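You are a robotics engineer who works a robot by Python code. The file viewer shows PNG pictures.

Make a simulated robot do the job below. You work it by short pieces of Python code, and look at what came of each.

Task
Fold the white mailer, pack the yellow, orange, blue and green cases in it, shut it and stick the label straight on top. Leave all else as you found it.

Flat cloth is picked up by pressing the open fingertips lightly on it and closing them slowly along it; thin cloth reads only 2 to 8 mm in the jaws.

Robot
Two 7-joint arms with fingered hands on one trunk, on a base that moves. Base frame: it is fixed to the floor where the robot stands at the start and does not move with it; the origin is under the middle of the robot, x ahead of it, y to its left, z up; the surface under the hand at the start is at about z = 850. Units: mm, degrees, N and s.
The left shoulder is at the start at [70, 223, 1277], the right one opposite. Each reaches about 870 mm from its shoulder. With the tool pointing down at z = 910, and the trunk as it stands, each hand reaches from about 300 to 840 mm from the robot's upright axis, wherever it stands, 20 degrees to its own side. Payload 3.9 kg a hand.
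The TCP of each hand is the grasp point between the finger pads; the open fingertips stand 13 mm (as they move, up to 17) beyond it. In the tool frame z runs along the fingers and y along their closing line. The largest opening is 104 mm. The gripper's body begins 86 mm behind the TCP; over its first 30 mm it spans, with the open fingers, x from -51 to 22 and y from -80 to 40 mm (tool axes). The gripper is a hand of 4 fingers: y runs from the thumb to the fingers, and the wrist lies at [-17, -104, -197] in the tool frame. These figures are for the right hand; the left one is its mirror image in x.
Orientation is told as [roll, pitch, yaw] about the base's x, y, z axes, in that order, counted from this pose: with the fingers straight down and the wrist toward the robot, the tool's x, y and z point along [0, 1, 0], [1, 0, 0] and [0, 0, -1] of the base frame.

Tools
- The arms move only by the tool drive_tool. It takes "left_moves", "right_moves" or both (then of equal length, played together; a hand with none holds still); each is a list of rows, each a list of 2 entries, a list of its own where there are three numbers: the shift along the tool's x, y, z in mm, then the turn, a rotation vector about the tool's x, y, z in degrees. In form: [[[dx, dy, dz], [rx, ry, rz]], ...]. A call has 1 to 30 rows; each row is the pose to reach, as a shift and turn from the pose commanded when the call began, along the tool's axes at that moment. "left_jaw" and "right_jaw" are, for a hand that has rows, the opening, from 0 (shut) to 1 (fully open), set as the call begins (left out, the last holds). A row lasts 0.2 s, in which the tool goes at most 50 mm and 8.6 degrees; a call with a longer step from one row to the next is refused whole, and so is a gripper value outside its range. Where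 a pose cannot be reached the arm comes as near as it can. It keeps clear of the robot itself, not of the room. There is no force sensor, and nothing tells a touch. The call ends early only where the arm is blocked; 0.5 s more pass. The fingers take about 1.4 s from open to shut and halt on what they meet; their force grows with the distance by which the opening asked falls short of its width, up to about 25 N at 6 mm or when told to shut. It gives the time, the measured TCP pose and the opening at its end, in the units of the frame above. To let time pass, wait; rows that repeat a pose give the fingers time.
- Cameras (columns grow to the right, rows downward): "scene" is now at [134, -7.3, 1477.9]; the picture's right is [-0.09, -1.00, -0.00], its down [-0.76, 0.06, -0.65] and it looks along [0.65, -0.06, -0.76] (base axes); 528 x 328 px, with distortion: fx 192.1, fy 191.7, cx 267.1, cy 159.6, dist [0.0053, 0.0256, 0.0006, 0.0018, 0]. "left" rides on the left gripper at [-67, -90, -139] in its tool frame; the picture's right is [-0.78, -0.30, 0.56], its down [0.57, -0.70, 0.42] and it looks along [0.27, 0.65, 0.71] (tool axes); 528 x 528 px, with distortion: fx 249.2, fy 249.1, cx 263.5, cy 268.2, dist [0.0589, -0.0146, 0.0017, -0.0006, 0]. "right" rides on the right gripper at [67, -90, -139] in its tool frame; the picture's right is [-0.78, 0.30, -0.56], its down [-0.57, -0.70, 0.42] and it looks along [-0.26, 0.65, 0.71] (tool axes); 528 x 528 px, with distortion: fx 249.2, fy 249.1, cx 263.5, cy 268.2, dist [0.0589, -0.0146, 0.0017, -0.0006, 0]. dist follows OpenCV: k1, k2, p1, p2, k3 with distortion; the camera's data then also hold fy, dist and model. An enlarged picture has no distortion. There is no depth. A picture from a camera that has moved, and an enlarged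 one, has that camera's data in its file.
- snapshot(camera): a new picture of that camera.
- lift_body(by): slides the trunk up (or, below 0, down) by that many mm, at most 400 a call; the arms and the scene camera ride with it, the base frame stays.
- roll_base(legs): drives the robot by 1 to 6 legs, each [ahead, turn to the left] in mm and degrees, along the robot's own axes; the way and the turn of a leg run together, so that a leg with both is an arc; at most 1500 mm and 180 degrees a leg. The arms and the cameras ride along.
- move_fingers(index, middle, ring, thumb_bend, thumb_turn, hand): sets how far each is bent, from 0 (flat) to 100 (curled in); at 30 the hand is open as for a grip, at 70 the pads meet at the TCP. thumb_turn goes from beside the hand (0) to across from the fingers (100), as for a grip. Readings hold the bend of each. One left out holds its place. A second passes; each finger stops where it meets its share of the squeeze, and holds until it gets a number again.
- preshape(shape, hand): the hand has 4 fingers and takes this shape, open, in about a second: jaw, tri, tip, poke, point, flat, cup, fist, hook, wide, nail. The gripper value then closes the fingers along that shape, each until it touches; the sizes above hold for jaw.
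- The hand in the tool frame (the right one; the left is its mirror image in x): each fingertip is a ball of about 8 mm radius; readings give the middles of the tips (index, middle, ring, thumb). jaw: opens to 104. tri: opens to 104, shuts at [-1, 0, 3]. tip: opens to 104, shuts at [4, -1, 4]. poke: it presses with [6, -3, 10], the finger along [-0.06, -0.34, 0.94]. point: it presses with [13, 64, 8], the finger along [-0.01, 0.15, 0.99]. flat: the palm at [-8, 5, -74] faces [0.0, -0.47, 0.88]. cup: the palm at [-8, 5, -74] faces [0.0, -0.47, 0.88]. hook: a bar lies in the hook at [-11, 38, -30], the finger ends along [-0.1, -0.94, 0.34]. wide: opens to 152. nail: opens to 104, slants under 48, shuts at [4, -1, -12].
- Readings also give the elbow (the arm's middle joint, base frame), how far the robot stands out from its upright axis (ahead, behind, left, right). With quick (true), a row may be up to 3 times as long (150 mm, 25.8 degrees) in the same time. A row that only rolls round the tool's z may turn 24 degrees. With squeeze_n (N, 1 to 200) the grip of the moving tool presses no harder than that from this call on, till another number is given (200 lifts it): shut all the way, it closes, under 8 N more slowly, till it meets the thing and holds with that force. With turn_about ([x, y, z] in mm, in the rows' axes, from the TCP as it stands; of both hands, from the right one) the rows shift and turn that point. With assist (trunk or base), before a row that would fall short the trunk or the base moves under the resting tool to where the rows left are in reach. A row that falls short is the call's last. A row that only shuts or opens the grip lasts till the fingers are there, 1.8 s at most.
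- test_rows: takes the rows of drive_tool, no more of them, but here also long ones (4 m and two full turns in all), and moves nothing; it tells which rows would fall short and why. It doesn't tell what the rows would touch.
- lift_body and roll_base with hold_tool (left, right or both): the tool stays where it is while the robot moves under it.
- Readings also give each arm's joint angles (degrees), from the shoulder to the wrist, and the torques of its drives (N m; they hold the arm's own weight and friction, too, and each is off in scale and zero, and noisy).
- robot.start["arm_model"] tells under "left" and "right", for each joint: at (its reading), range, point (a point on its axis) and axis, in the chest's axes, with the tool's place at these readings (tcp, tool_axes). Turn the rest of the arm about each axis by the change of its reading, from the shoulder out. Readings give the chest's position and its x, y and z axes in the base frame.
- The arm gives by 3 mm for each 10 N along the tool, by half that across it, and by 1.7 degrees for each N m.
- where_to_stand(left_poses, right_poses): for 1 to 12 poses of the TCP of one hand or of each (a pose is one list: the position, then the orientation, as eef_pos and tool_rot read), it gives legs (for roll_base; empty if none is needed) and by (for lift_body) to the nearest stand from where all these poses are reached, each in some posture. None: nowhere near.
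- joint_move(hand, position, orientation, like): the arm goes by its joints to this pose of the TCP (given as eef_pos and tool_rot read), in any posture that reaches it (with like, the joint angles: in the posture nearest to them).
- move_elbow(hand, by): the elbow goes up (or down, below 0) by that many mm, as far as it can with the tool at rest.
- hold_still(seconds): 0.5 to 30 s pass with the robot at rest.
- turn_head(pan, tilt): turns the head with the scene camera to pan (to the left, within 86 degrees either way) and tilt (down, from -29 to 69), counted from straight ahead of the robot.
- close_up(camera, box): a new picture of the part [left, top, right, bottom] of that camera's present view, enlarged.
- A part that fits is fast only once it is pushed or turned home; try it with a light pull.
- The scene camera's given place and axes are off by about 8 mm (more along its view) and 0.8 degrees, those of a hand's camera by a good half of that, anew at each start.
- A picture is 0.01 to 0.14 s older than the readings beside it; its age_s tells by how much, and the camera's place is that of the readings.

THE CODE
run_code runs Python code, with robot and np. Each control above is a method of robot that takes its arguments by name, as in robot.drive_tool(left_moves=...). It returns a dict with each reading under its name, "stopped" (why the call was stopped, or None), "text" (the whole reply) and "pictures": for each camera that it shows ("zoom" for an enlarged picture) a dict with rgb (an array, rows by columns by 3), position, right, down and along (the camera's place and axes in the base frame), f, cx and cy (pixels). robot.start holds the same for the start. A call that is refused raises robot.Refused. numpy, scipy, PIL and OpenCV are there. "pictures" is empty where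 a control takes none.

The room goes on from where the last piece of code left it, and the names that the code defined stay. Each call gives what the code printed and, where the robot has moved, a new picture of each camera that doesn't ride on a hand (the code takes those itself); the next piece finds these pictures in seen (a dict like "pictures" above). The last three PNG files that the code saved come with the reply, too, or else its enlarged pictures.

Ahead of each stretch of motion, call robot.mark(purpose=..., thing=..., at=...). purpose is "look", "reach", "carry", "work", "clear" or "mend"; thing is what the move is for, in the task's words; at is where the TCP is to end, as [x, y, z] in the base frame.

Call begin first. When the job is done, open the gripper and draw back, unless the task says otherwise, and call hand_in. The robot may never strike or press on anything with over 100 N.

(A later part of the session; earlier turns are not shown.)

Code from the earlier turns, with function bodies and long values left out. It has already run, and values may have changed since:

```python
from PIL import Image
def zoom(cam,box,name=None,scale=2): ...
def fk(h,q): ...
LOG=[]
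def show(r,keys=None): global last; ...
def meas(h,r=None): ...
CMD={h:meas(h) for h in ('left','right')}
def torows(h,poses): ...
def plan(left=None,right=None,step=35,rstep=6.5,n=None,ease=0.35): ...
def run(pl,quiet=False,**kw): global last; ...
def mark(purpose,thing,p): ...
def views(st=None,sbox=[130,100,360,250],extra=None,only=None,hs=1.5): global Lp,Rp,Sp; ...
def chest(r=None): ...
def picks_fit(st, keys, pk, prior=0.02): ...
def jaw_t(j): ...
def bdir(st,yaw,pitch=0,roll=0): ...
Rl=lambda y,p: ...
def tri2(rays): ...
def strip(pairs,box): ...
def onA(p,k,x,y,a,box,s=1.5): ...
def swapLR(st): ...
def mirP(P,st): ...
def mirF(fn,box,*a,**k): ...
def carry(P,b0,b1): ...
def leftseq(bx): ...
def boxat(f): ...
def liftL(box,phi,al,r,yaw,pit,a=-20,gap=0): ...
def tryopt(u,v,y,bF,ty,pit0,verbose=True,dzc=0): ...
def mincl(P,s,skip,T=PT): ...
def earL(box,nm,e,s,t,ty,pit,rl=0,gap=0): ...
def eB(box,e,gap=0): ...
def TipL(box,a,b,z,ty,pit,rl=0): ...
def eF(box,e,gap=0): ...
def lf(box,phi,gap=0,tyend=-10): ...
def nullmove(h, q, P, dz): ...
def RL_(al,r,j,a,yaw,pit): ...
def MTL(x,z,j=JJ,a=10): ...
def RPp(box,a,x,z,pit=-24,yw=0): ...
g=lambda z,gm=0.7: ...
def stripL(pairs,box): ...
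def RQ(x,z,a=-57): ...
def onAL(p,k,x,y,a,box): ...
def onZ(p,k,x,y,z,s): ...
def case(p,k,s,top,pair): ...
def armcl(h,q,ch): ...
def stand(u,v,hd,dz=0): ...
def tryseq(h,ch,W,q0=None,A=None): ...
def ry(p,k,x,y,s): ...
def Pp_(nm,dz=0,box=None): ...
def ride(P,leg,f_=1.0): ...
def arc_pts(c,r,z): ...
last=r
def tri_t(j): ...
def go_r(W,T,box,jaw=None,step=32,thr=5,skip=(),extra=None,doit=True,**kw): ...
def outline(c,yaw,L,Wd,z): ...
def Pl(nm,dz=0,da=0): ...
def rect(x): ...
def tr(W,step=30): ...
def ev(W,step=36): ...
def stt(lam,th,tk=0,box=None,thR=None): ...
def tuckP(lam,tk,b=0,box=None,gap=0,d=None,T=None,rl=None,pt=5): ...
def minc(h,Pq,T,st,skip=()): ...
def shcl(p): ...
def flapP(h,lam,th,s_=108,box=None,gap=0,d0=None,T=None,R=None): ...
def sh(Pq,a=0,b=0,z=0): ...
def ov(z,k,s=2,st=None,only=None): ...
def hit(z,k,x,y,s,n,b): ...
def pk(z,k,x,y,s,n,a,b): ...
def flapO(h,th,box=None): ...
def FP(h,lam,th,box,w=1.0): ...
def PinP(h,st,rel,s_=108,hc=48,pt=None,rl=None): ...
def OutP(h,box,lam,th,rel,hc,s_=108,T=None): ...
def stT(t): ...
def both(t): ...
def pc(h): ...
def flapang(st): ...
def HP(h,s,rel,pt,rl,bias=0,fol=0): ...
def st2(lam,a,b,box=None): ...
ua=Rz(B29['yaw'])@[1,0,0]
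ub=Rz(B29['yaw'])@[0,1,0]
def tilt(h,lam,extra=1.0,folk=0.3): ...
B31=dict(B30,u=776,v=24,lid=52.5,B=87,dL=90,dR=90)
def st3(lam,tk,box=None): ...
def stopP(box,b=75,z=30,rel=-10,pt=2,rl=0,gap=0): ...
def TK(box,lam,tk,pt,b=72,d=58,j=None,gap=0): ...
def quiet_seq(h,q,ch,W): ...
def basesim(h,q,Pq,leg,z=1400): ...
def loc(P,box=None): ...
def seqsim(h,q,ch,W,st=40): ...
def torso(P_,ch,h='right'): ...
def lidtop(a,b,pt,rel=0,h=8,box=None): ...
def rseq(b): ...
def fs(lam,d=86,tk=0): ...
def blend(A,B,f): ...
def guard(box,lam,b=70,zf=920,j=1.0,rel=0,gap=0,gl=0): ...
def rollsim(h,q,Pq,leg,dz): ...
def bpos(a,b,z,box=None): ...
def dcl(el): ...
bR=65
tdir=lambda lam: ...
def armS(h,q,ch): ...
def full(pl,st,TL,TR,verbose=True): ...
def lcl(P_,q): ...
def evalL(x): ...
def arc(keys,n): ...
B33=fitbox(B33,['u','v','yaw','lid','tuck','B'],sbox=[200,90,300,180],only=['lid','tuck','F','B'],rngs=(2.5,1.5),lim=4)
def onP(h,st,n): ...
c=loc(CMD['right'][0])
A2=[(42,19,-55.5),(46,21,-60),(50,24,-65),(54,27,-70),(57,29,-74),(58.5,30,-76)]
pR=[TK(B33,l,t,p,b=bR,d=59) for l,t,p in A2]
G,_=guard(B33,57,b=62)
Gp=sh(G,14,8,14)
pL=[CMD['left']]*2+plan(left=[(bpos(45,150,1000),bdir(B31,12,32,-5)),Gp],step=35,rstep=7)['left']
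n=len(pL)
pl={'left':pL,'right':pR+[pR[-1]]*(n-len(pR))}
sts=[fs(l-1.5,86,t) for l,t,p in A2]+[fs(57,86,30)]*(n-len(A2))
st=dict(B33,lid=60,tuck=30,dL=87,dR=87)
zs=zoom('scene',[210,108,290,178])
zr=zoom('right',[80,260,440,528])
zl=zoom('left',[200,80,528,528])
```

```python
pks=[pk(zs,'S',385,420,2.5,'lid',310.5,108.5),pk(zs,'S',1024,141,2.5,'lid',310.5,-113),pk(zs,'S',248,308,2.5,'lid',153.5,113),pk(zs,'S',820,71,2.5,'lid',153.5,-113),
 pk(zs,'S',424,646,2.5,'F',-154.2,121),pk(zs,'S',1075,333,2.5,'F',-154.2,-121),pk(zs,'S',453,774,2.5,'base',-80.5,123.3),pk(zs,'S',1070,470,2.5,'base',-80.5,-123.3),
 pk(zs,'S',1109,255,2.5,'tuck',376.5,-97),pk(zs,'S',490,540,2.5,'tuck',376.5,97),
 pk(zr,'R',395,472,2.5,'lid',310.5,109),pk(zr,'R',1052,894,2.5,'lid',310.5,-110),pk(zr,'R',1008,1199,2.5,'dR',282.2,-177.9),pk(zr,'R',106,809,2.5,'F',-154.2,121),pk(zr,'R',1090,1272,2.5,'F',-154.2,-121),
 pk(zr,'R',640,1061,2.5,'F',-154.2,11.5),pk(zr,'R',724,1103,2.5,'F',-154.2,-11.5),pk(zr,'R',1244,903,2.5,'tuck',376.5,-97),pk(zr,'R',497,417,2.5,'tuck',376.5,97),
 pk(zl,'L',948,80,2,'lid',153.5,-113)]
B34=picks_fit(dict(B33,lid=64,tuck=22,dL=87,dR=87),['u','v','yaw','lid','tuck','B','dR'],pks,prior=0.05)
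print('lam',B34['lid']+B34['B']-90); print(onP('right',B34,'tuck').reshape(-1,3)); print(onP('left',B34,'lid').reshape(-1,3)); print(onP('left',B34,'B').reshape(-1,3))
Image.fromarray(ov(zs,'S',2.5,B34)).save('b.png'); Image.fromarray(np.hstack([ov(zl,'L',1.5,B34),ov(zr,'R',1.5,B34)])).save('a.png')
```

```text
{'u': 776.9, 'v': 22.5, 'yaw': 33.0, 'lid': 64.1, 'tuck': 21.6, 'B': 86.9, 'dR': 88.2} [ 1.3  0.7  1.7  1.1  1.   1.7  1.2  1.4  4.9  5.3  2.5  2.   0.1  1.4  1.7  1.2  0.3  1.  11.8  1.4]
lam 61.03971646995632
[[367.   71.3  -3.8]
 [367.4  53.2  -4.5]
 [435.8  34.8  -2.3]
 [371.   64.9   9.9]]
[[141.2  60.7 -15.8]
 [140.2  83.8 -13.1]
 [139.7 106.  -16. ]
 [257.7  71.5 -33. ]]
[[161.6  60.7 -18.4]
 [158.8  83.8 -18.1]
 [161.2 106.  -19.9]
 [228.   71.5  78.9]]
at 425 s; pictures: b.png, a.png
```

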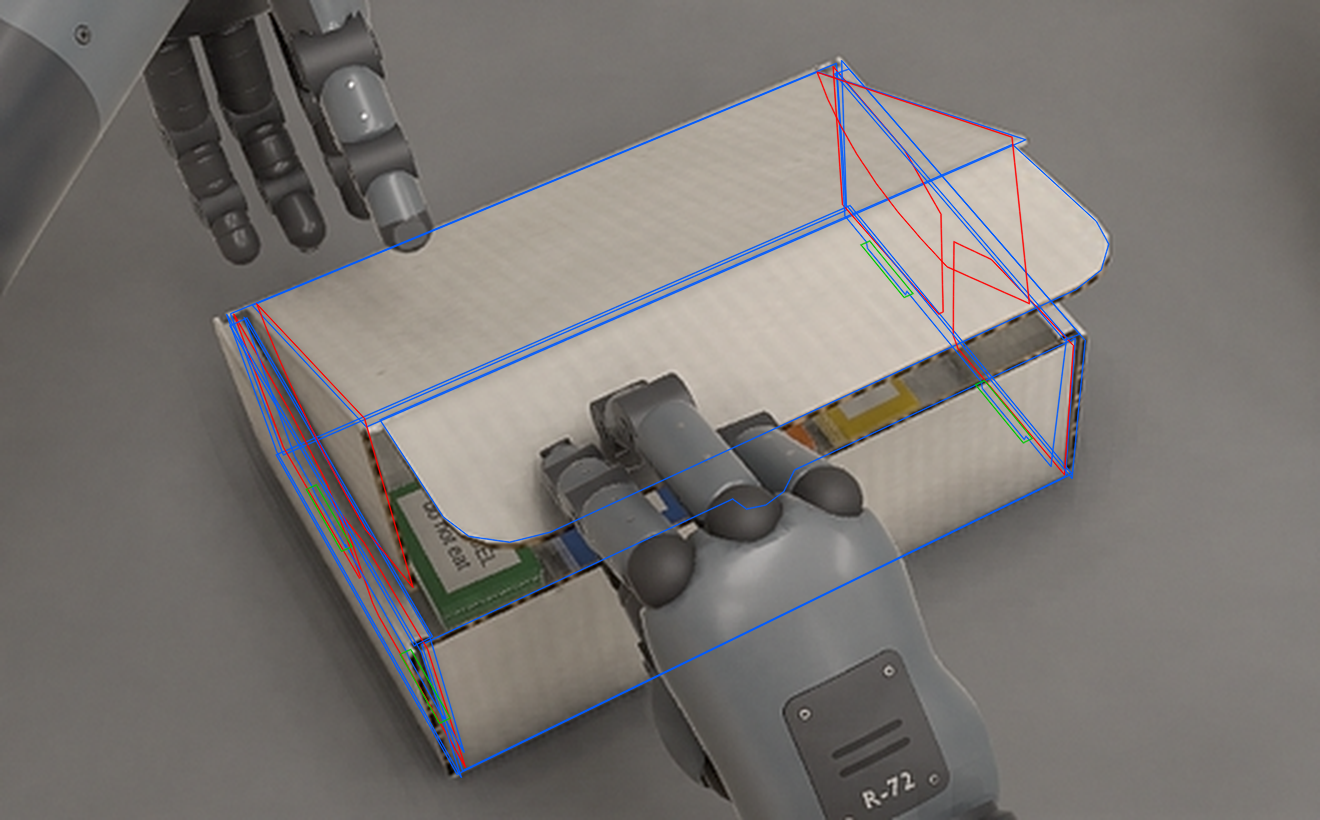

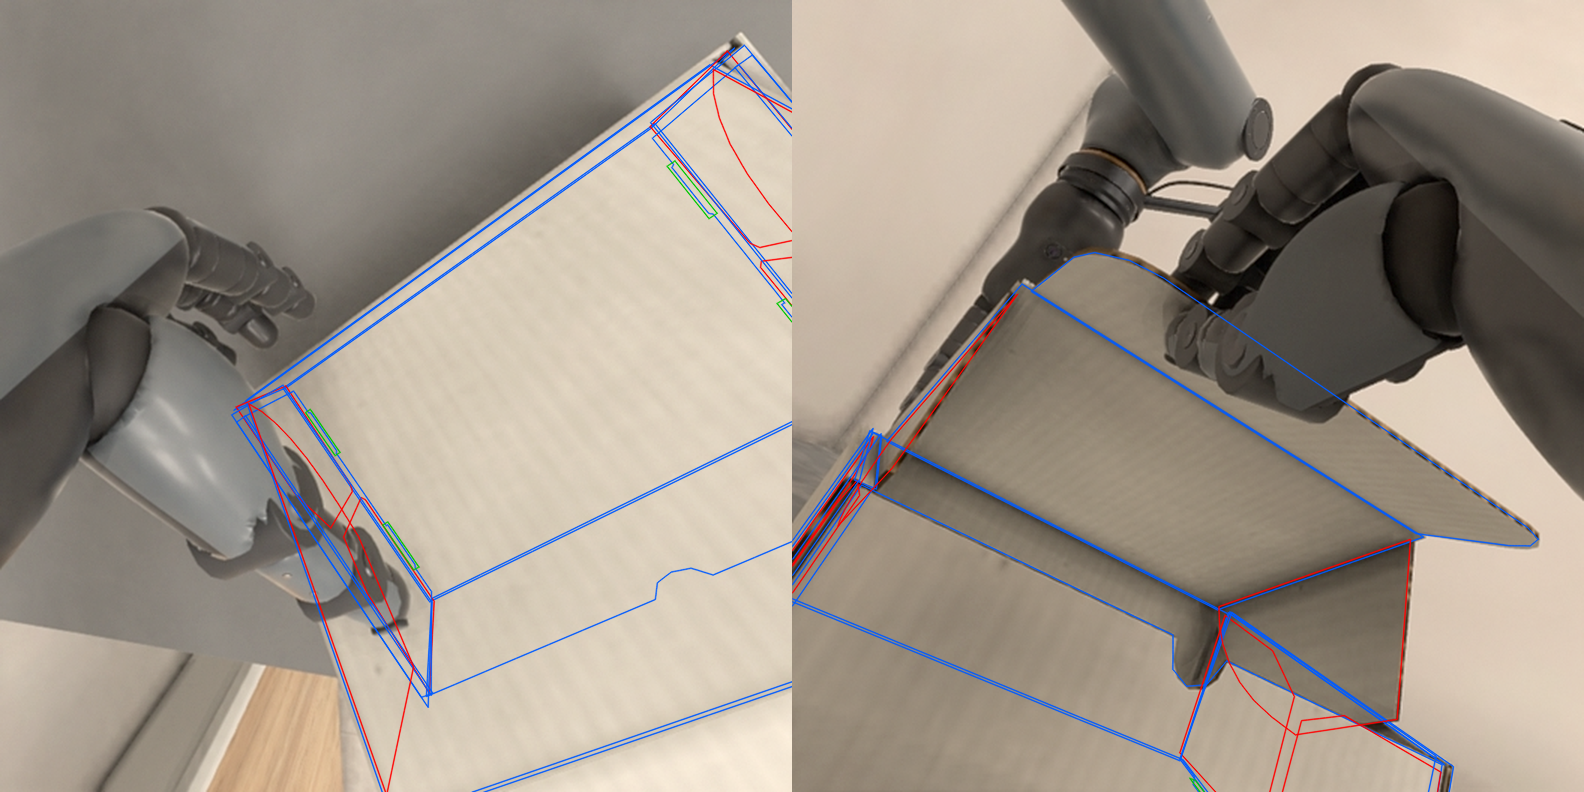

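```python
print(loc(meas('right')[0]).round(1),loc(CMD['right'][0]).round(1),loc(TK(B34,61,24.5,-76,b=bR,d=60)[0]).round(1))
G,pt=guard(B34,57.5,b=64,zf=919,gap=1.5,gl=1); print(pt,loc(G[0]).round(1),loc(CMD['left'][0]).round(1),loc(meas('left')[0]).round(1))
pL=[blend(CMD['left'],sh(G,5,0,0),.6),sh(G,3,0,0),G]
A3=[(60,28,-77),(59,34,-79),(58.3,41,-81),(58,48,-83),(58,55,-85)]
pR=[CMD['right']]*3+[TK(B34,l,t,p,b=bR,d=59.5) for l,t,p in A3]
pl={'left':pL+[G]*5,'right':pR}
sts=[st3(61,24,B34)]*3+[st3(l,t,B34) for l,t,p in A3]
full(pl,sts,jaw_t(1),tri_t(0))
print(robot.test_rows(left_moves=torows('left',pl['left']),right_moves=torows('right',pl['right']))['text'][:100])
```

```text
[-116.5   63.9 1011.6] [-113.7   64.9 1012.5] [-116.3   64.5 1009.7]
37.359711520232324 [ 49.1  62.9 957.2] [ 59.8  70.7 972.2] [ 58.   70.5 972.6]
 0 LR th3-mid3:102 | l B:mid3:8 tb63 q[53, 17, -23, 54, 35, -98, 53] e0 | r tuck:th3:-2 tb81 q[29, 33, -74, 87, -103, -57, 143] e0 door184
 1 LR th3-mid3:99 | l B:mid3:4 tb57 q[53, 17, -23, 54, 35, -98, 53] e0 | r tuck:th3:-2 tb81 q[29, 33, -74, 87, -103, -57, 143] e0 door184
 2 LR th3-mid3:96 | l B:mid3:1 tb57 q[52, 17, -23, 55, 35, -98, 53] e0 | r tuck:th3:-2 tb81 q[29, 33, -74, 87, -103, -57, 143] e0 door183
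 3 LR th3-mid3:96 | l B:mid3:1 tb57 q[52, 17, -23, 55, 35, -98, 53] e0 | r tuck:mid3:-2 tb77 q[29, 33, -75, 86, -104, -59, 144] e0 door183
 4 LR th3-mid3:94 | l B:mid3:1 tb57 q[52, 17, -23, 55, 34, -98, 53] e0 | r tuck:mid3:-2 tb67 q[29, 32, -75, 83, -106, -61, 146] e0 door183
 5 LR th3-mid3:92 | l B:mid3:1 tb57 q[52, 16, -23, 55, 34, -98, 53] e0 | r tuck:mid3:-2 tb57 q[30, 30, -76, 80, -107, -64, 148] e0 door183
 6 LR th3-mid3:90 | l B:mid3:1 tb57 q[52, 16, -22, 55, 34, -98, 53] e0 | r tuck:mid3:-2 tb45 q[30, 28, -76, 76, -109, -66, 150] e0 door183
 7 LR th3-mid3:87 | l B:mid3:1 tb57 q[52, 16, -22, 55, 34, -98, 53] e0 | r tuck:mid3:-3 tb34 q[31, 26, -77, 72, -111, -69, 153] e0 door183
every row is in reach
left fingertips at the last pose, as now bent (base frame): [[824.0, -135.0, 9
at 427 s; pictures: scene
```

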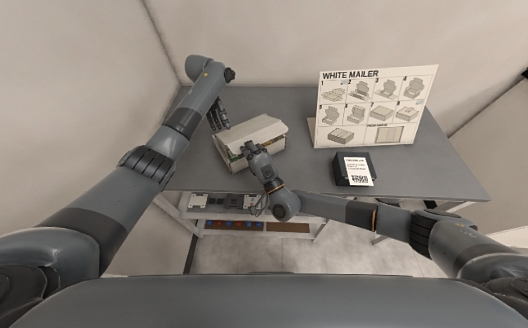

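```python
pl={'left':[sh(P_,1.2,0,0) for P_ in pl['left']],'right':[CMD['right']]*3+[sh(P_,2.5,0,0) for P_ in pl['right'][3:]]}
mark('work','tuck flap of the white mailer',pl['right'][-1][0])
run(pl)
print(last['left_fingertips'],last['right_fingertips'])
st=st3(58,55,B34); st.update(dL=87,dR=87)
zs=zoom('scene',[210,108,290,178]); zr=zoom('right',[80,260,440,528]); zl=zoom('left',[200,80,528,528])
Image.fromarray(ov(zs,'S',2.5,st,only=['lid','tuck','F'])).save('b.png'); Image.fromarray(np.hstack([ov(zl,'L',1.5,st,only=['lid','tuck','F']),ov(zr,'R',1.5,st,only=['lid','tuck','F','dR'])])).save('a.png')
```

```text
t=429.5 stopped=None
 left: p=[784.1 105.9 957.3] rpy=[ 0.  36.6 33.1] w=92.7 jaw bend=[30.0, 29.0, 29.0, 37.0, 98.0] q=[ 52  17 -23  55  35 -98  54] el=[ 456.  181. 1152.]
 right: p=[648.5  18.5 989.6] rpy=[ -0.3 -85.2  33.5] w=0.1 tri bend=[68.0, 70.0, 100.0, 69.0, 100.0] q=[  30   26  -76   72 -112  -69  153] el=[ 383. -384. 1070.]
 base=[138.3 -82.1] hd=2.4 chest z=1300.5
 dev left [0.5 1.8 0.1] [ 0.4 -0.6  0.1]
 dev right [-5.1 -2.4  1.2] [ 0.1 -0.2  0.2]
[[-13.5, 61.0, 1.2], [11.4, 63.6, 3.4], [34.4, 60.6, 0.0], [0.5, -60.6, 2.0]] [[6.9, 5.1, 5.0], [-11.4, 5.8, 4.4], [-29.7, -4.4, -64.3], [0.4, -9.2, 2.5]]
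at 431 s; pictures: scene, b.png, a.png
```

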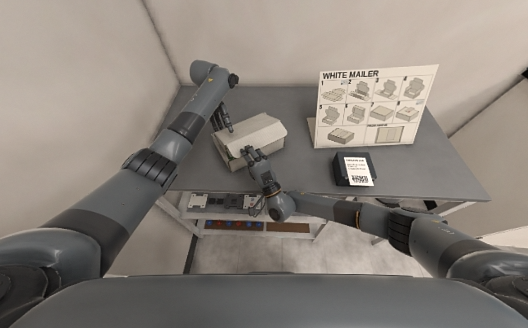

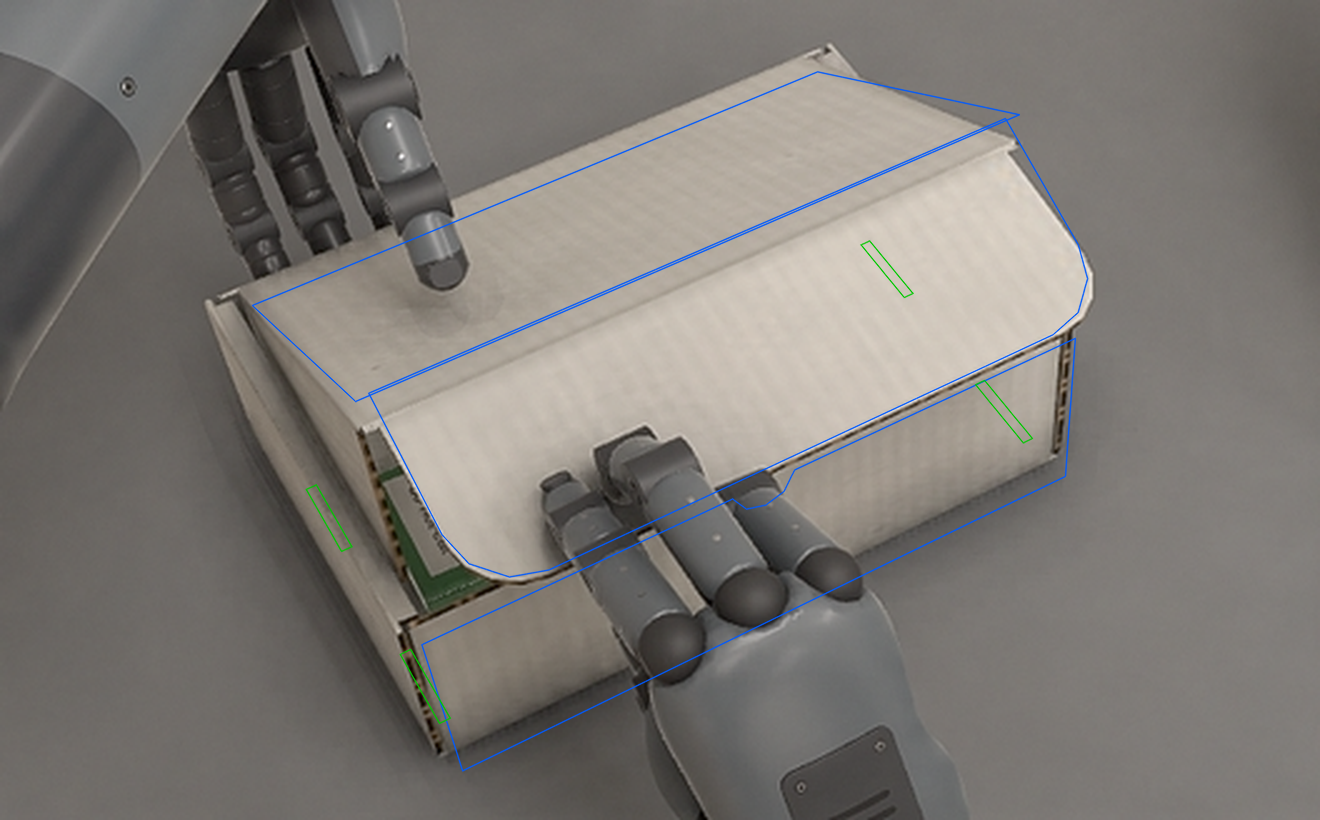

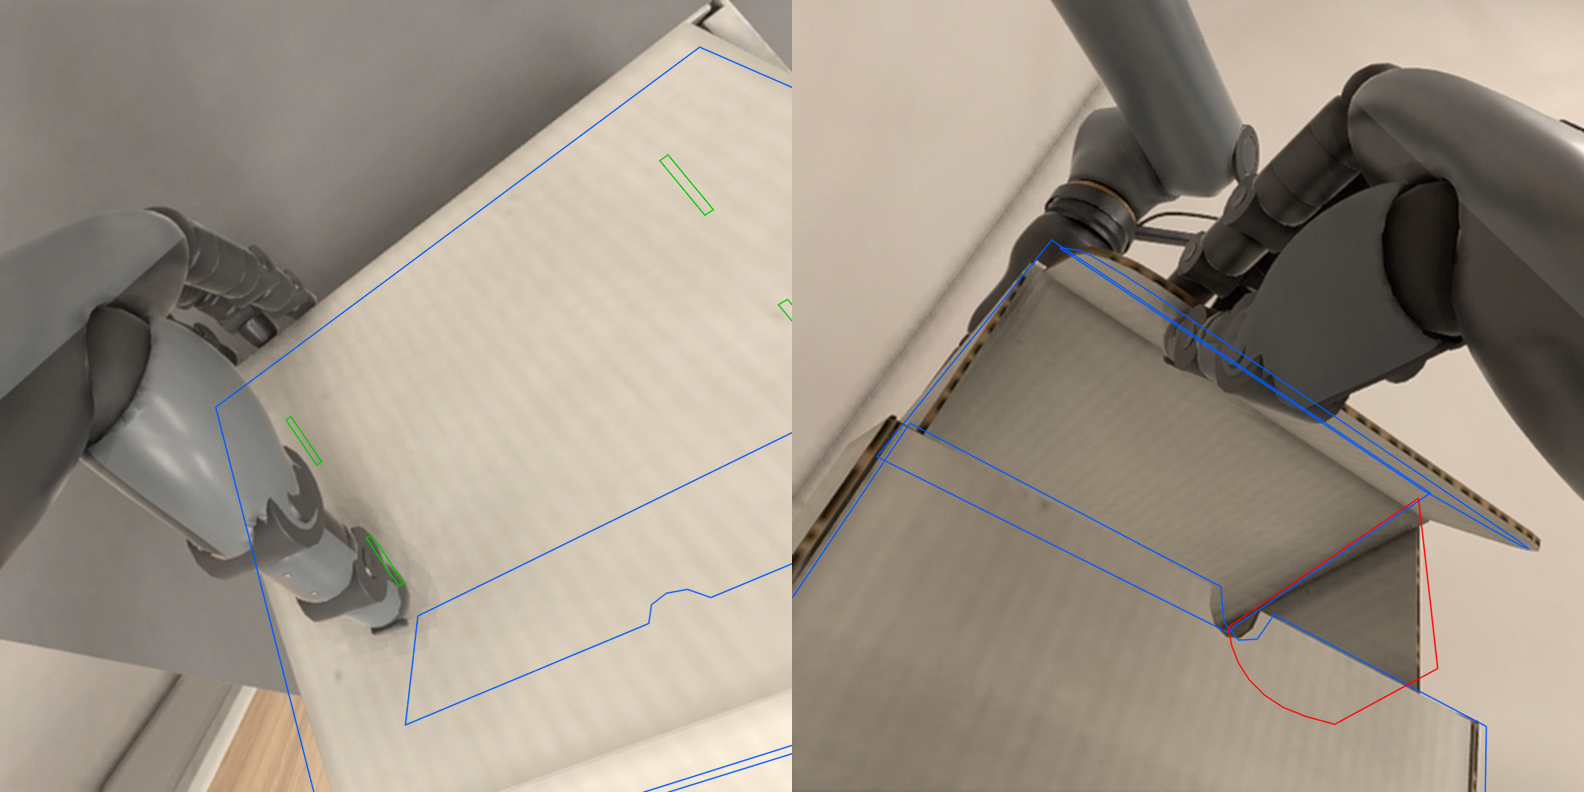

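```python
pks=[pk(zs,'S',380,420,2.5,'lid',310.5,108.5),pk(zs,'S',1016,146,2.5,'lid',310.5,-113),pk(zs,'S',238,290,2.5,'lid',153.5,113),pk(zs,'S',812,57,2.5,'lid',153.5,-113),
 pk(zs,'S',411,626,2.5,'F',-154.2,121),pk(zs,'S',442,754,2.5,'base',-80.5,123.3),pk(zs,'S',1057,456,2.5,'base',-80.5,-123.3),
 pk(zs,'S',1092,303,2.5,'tuck',376.5,-97),pk(zs,'S',500,578,2.5,'tuck',376.5,97),
 pk(zr,'R',1042-792,264,1.5,'lid',310.5,109),pk(zr,'R',1428-792,521,1.5,'lid',310.5,-110),pk(zr,'R',899-792,421,1.5,'F',-154.2,121),pk(zr,'R',1474-792,721,1.5,'F',-154.2,-121),
 pk(zr,'R',1212-792,583,1.5,'F',-154.2,11.5),pk(zr,'R',1262-792,610,1.5,'F',-154.2,-11.5),pk(zr,'R',1539-792,545,1.5,'tuck',376.5,-97),
 pk(zl,'L',692,26,1.5,'lid',153.5,-113)]
B35=picks_fit(dict(B34,lid=68,tuck=35),['u','v','yaw','lid','tuck','B'],pks,prior=0.03)
print('lam',B35['lid']+B35['B']-90,loc([B35['u'],B35['v'],0],B34).round(1)); print(onP('right',B35,'tuck').reshape(-1,3)); print(onP('left',B35,'lid').reshape(-1,3)); print(onP('left',B35,'B').reshape(-1,3))
Image.fromarray(ov(zs,'S',2.5,B35,only=['lid','tuck','F'])).save('b.png'); Image.fromarray(np.hstack([ov(zl,'L',1.5,B35,only=['lid','tuck','F']),ov(zr,'R',1.5,B35,only=['lid','tuck','F','dR'])])).save('a.png')
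for r in LOG[-3:]: print(r['left_joint torques'],r['right_joint torques'])
```

```text
{'u': 783.7, 'v': 26.2, 'yaw': 32.6, 'lid': 66.6, 'tuck': 35.1, 'B': 86.7} [0.9 0.8 2.7 1.1 0.4 1.5 2.5 4.1 3.4 3.2 2.4 2.1 1.5 1.5 0.8 2.  0.9]
lam 63.381085719664725 [ 7.7 -0.6  0. ]
[[365.6  72.5  -4.2]
 [365.9  54.4  -5. ]
 [434.   35.7 -10.7]
 [371.2  66.    9. ]]
[[144.2  53.1   3.6]
 [142.3  77.7   6.3]
 [144.8 100.4   2.5]
 [262.7  66.2 -16.4]]
[[145.8  53.1  -7.6]
 [142.6  77.7  -8.3]
 [147.  100.4  -7.5]
 [211.1  66.2  93.2]]
[13.05, 5.35, 3.95, 7.01, -0.86, 0.24, 0.02] [7.04, 2.77, 3.54, 3.28, 0.53, 0.28, 0.11]
[20.18, 4.98, 3.6, 6.85, -0.89, 0.16, 0.03] [10.68, 1.41, 6.25, 5.27, 0.18, -0.12, 0.21]
[19.79, 2.04, 2.88, 7.22, 0.58, -1.2, -0.11] [12.48, 0.37, 6.89, 3.12, 1.06, 0.72, 0.0]
at 431 s; pictures: b.png, a.png
```

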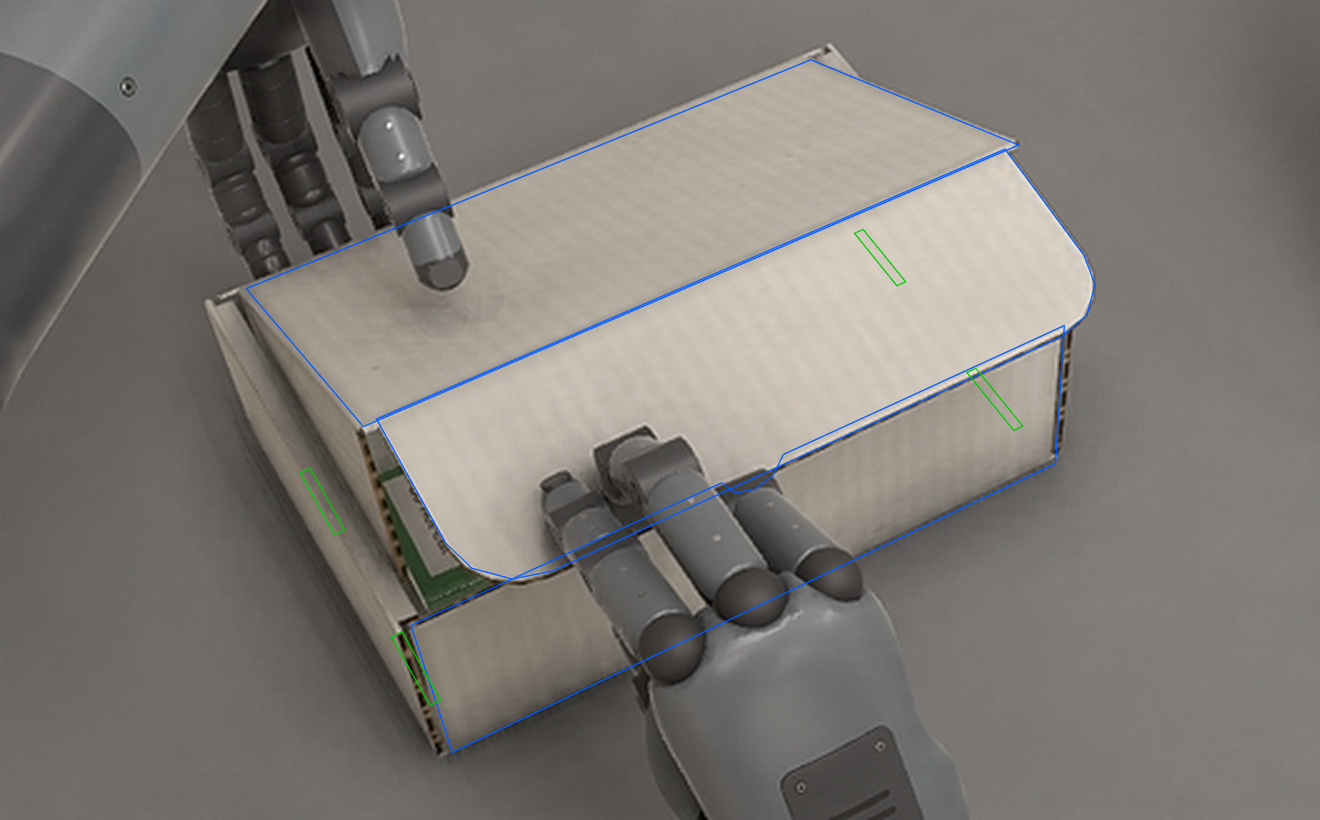

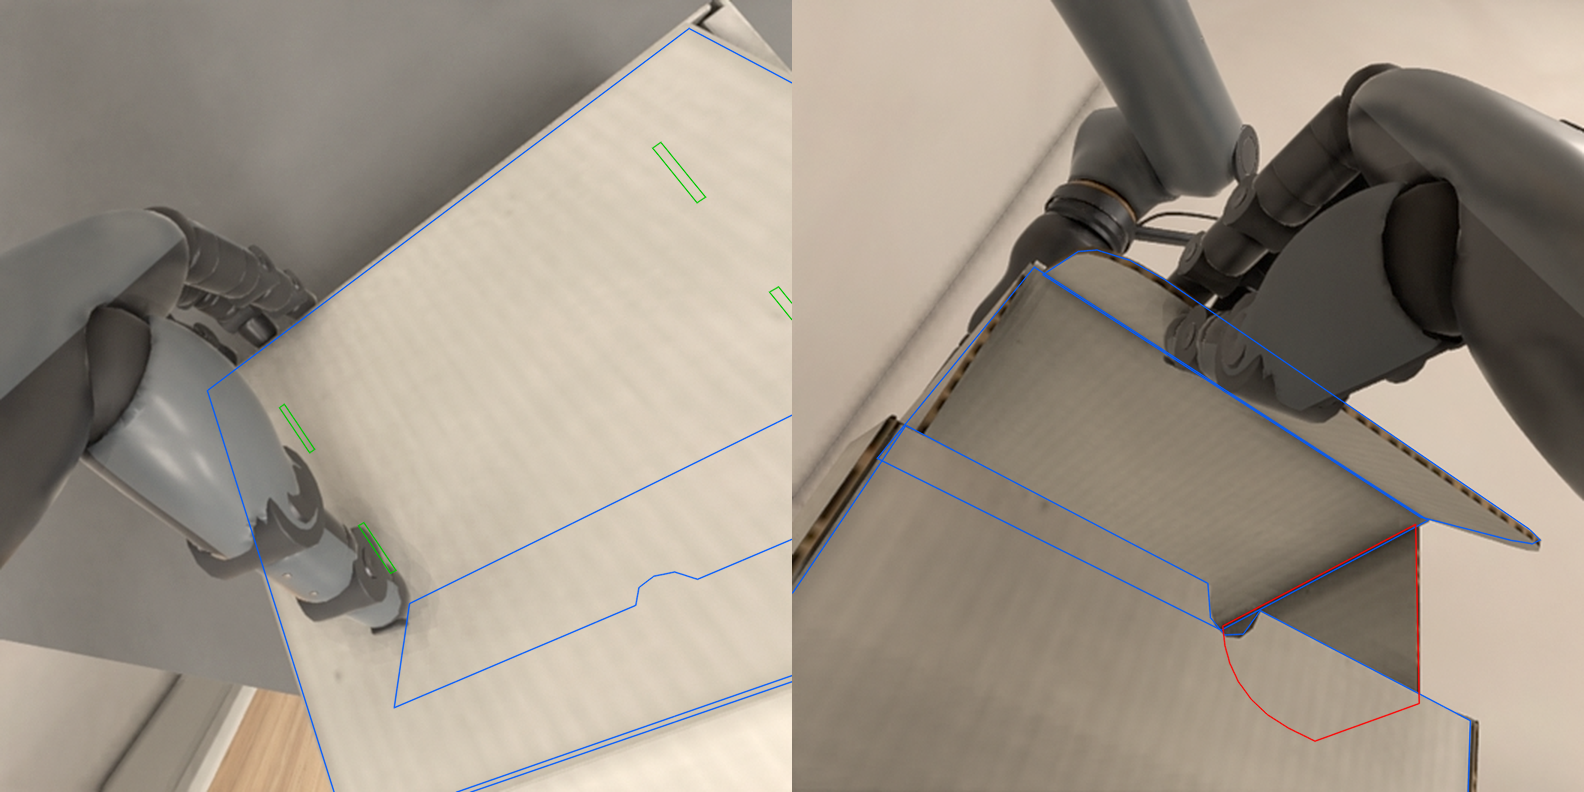

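```python
print(loc(meas('right')[0],B35).round(1),loc(CMD['right'][0],B35).round(1),loc(TK(B35,63.4,37,-85,b=66,d=59.5)[0],B35).round(1))
A4=[(62.5,42,-85),(61.3,49,-85.5),(60.2,56,-86),(59.3,63,-86)]
pR=[sh(TK(B35,l,t,p,b=66,d=59.5),5.5,0,-1) for l,t,p in A4]; print([loc(P_[0],B35).round(1).tolist() for P_ in pR])
pl={'left':[sh(CMD['left'],0,0,-0.5*(i+1)) for i in range(4)],'right':pR}
full(pl,[st3(l,t,B35) for l,t,p in A4],jaw_t(1),tri_t(0))
print(robot.test_rows(left_moves=torows('left',pl['left']),right_moves=torows('right',pl['right']))['text'][:100])
```

```text
[-117.4   67.6  989.6] [-111.9   66.8  988.4] [-117.2   68.   987.9]
[[-109.6, 68.0, 984.9], [-106.1, 68.0, 982.1], [-102.2, 68.0, 979.2], [-97.7, 67.9, 975.8]]
 0 LR th3-mid3:83 | l B:mid3:-6 tb56 q[52, 17, -23, 55, 35, -98, 53] e0 | r tuck:mid3:-5 tb30 q[31, 25, -76, 70, -112, -69, 153] e0 door183
 1 LR th3-mid3:80 | l B:mid3:-6 tb56 q[52, 17, -23, 55, 35, -98, 53] e0 | r tuck:mid3:-5 tb24 q[31, 24, -76, 68, -112, -70, 154] e0 door183
 2 LR th3-mid3:76 | l B:mid3:-6 tb55 q[52, 17, -23, 55, 35, -98, 53] e0 | r tuck:mid3:-6 tb19 q[32, 22, -76, 66, -112, -71, 155] e0 door184
 3 LR th3-mid3:72 | l B:mid3:-6 tb55 q[52, 16, -23, 54, 35, -98, 53] e0 | r tuck:mid3:-7 tb14 q[32, 21, -76, 64, -112, -71, 156] e0 door184
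every row is in reach
left fingertips at the last pose, as now bent (base frame): [[824.0, -135.0, 9
at 433 s; pictures: scene
```

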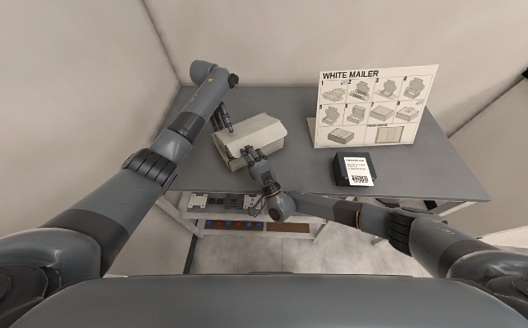

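```python
pl={'right':pR}; mark('work','tuck flap of the white mailer',pR[-1][0])
run(pl)
print(last['left_fingertips'],last['right_fingertips'],last['left_joint torques'],last['right_joint torques'],(meas('left')[0]-CMD['left'][0]).round(1))
st=st3(60,61,B35); st.update(dL=87,dR=87)
def look3(st):
    global zs,zr,zl
    zs=zoom('scene',[210,108,290,178]); zr=zoom('right',[80,260,440,528]); zl=zoom('left',[200,80,528,528])
    Image.fromarray(ov(zs,'S',2.5,st,only=['lid','tuck','F'])).save('b.png'); Image.fromarray(np.hstack([ov(zl,'L',1.5,st,only=['lid','tuck','F']),ov(zr,'R',1.5,st,only=['lid','tuck','F','dR'])])).save('a.png')
look3(st)
```

```text
t=434.9 stopped=None
 left: p=[785.7 106.5 957.7] rpy=[ 0.  36.3 33.2] w=93.8 jaw bend=[31.0, 29.0, 30.0, 36.0, 98.0] q=[ 52  17 -23  55  34 -97  54] el=[ 456.  186. 1157.]
 right: p=[655.7  25.3 977.3] rpy=[ -4.8 -87.2  37.8] w=0.1 tri bend=[68.0, 70.0, 100.0, 68.0, 100.0] q=[  31   22  -76   64 -114  -72  156] el=[ 386. -365. 1070.]
 base=[138.3 -82.1] hd=2.4 chest z=1300.6
 dev right [-9.  -4.1  1.5] [ 0.5 -1.1  0.4]
[[-12.3, 59.4, 3.9], [11.3, 61.4, 3.9], [34.8, 60.3, -0.2], [0.5, -60.6, 2.0]] [[6.9, 5.1, 5.0], [-11.1, 7.4, 4.0], [-29.7, -4.4, -64.3], [0.2, -12.2, 2.7]] [18.3, -0.86, 2.6, 8.08, 1.72, -2.25, -0.32] [13.13, 0.31, 7.42, 1.39, 1.9, 2.03, -0.07] [2.1 2.4 0.5]
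at 436 s; pictures: scene, b.png, a.png
```

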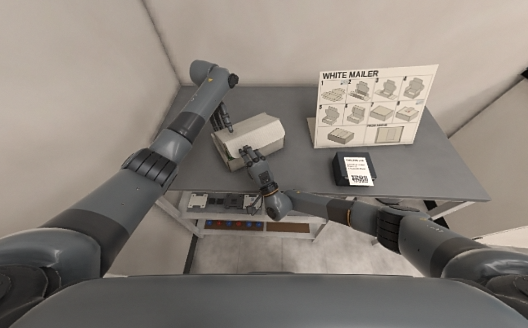

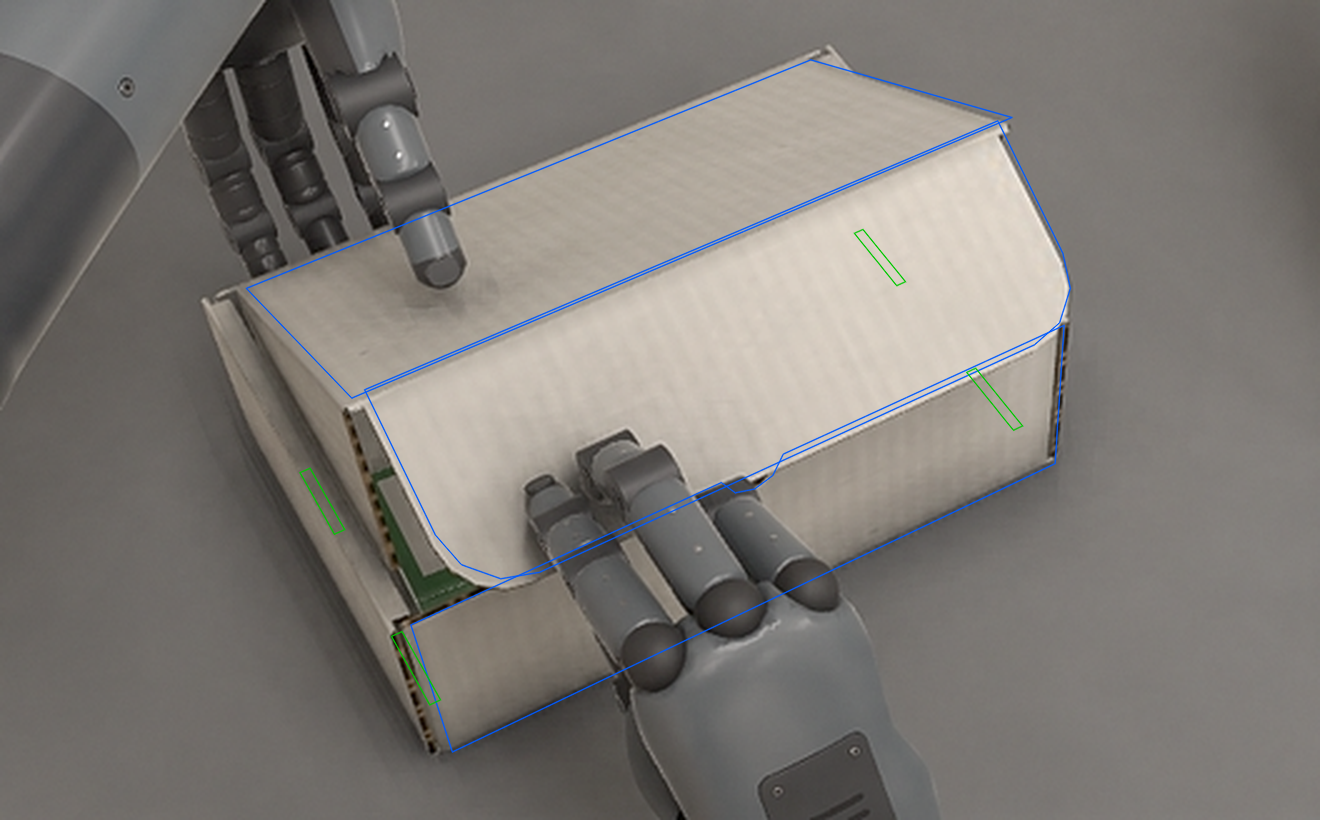

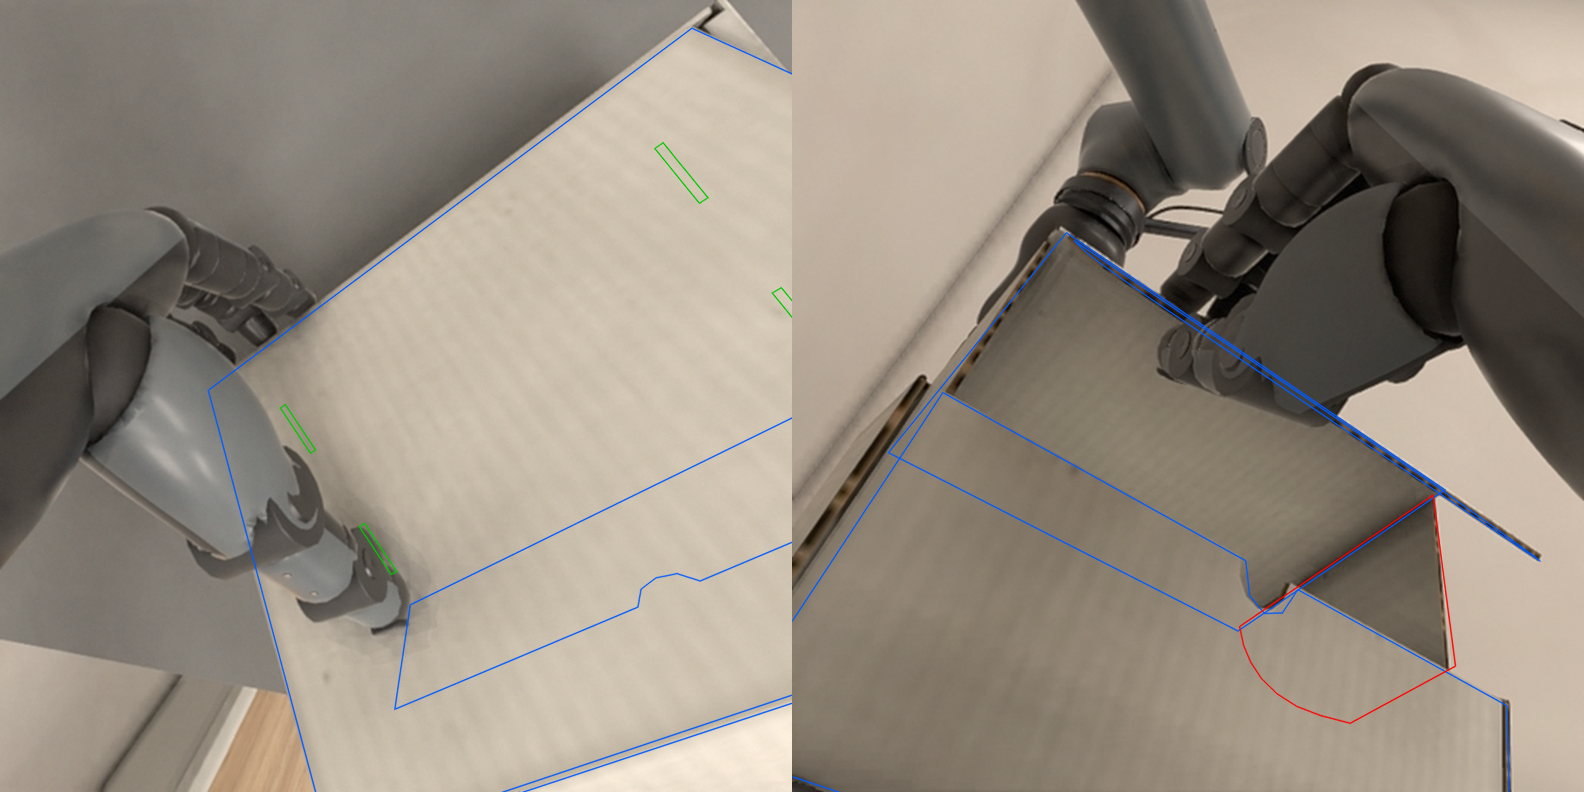

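```python
pks=[pk(zs,'S',362,403,2.5,'lid',310.5,108.5),pk(zs,'S',1008,127,2.5,'lid',310.5,-113),pk(zs,'S',236,289,2.5,'lid',153.5,113),pk(zs,'S',812,58,2.5,'lid',153.5,-113),
 pk(zs,'S',406,626,2.5,'F',-154.2,121),pk(zs,'S',436,754,2.5,'base',-80.5,123.3),pk(zs,'S',1055,459,2.5,'base',-80.5,-123.3),
 pk(zs,'S',1056,330,2.5,'tuck',376.5,-97),pk(zs,'S',485,586,2.5,'tuck',376.5,97),
 pk(zr,'R',1064-792,230,1.5,'lid',310.5,111),pk(zr,'R',1440-792,490,1.5,'lid',310.5,-110),pk(zr,'R',929-792,382,1.5,'F',-154.2,121),pk(zr,'R',1504-792,700,1.5,'F',-154.2,-121),
 pk(zr,'R',1242-792,558,1.5,'F',-154.2,11.5),pk(zr,'R',1290-792,584,1.5,'F',-154.2,-11.5),pk(zr,'R',1540-792,556,1.5,'tuck',376.5,-97),
 pk(zl,'L',694,28,1.5,'lid',153.5,-113)]
B36=picks_fit(dict(st),['u','v','yaw','lid','tuck','B'],pks,prior=0.03)
print('lam',B36['lid']+B36['B']-90,loc([B36['u'],B36['v'],0],B35).round(1)); print(onP('right',B36,'tuck').reshape(-1,3)); print(onP('left',B36,'lid').reshape(-1,3)); print(onP('left',B36,'B').reshape(-1,3))
def armF(h,r,r0):
    """external force from torque change, assuming a force at the TCP"""
    c,Rc_=chest(r); t,Rc,P,A=fk(h,np.array(r[h+'_joint angles'])); J=np.cross(A,t-P)/1000
    d=np.array(r[h+'_joint torques'])-np.array(r0[h+'_joint torques']); w=np.array([.5,.5,.7,.7,1.5,1.5,1.5])
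    F=Rc_@np.linalg.lstsq(J*w[:,None],d*w,rcond=None)[0]; return np.array([F@ua,F@ub,F[2]]).round(1)
ref=LOG[-3]; print(ref['time'],armF('left',LOG[-2],ref),armF('left',last,ref))
z2=zoom('right',[215,250,330,365]); Image.fromarray(ov(z2,'R',2)).save('a.png')
```

```text
{'u': 783.1, 'v': 28.3, 'yaw': 32.3, 'lid': 63.6, 'tuck': 58.3, 'B': 87.1} [1.2 0.2 1.6 2.3 1.5 0.7 1.8 0.3 2.5 1.9 0.8 2.1 1.2 1.3 0.6 0.7 1.8]
lam 60.760233567492264 [0.6 2.1 0. ]
[[364.8  71.6  -4.8]
 [364.2  53.8  -7.2]
 [427.4  34.6 -32.8]
 [375.7  64.9   8.6]]
[[145.   52.5   4.3]
 [143.3  75.8   4.8]
 [144.2  99.    0.8]
 [262.4  63.6 -12. ]]
[[145.1  52.5  -6.1]
 [144.   75.8  -7.4]
 [148.   99.   -8.4]
 [211.9  63.6  91.8]]
420.3 [-8.9  1.   2.4] [-16.4   1.5   3.7]
at 438 s; pictures: a.png
```

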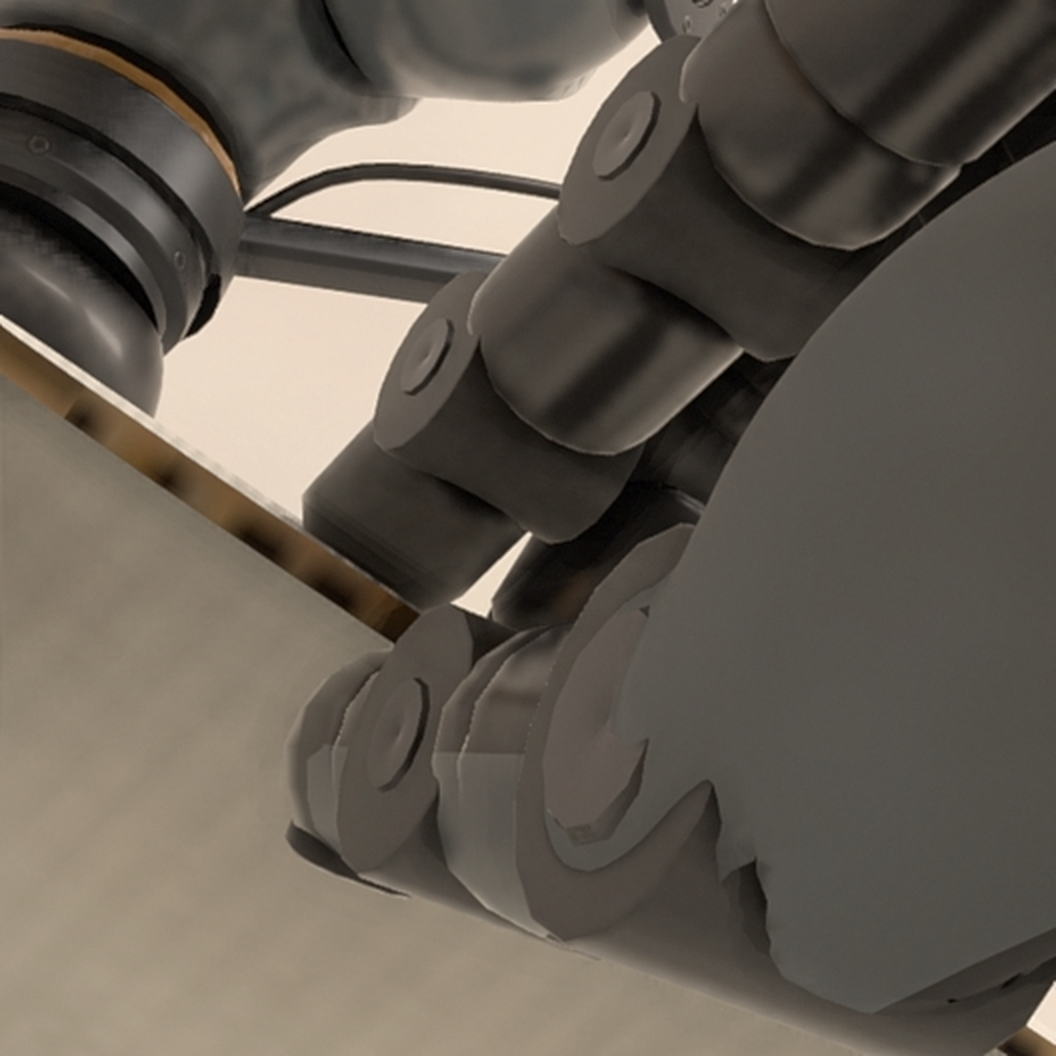

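```python
mark('work','tuck flap of the white mailer',bpos(-66,66,953,B36))
r=robot.move_fingers(thumb_bend=25,hand='right'); show(r)
print(last['left_fingertips'],last['right_fingertips'],armF('left',last,ref),[loc(meas(h)[0],B36).round(1)-loc(CMD[h][0],B36).round(1) for h in ('left','right')])
look3(B36)
```

```text
t=440.2 stopped=None
 left: p=[783.7 105.7 955.4] rpy=[ 0.2 37.1 33.4] w=93.2 jaw bend=[35.0, 31.0, 30.0, 36.0, 98.0] q=[ 52  17 -23  55  35 -98  54] el=[ 457.  184. 1155.]
 right: p=[662.   29.  973.7] rpy=[ -5.3 -85.9  38.1] w=55.8 fingers bend=[68.0, 70.0, 100.0, 28.0, 100.0] q=[  32   22  -76   64 -113  -71  156] el=[ 392. -364. 1068.]
 base=[138.3 -82.1] hd=2.4 chest z=1301.1
[[-12.1, 52.6, 5.1], [10.9, 57.9, 4.4], [34.7, 58.7, -0.1], [0.5, -60.6, 2.0]] [[6.9, 5.5, 4.9], [-11.5, 6.9, 2.8], [-29.7, -4.4, -64.3], [-8.6, -64.0, -0.6]] [-5.8 -0.2  2.2] [array([ 0.9,  1.2, -1.8]), array([-2.5,  1.1, -2.1])]
at 442 s; pictures: scene, b.png, a.png
```

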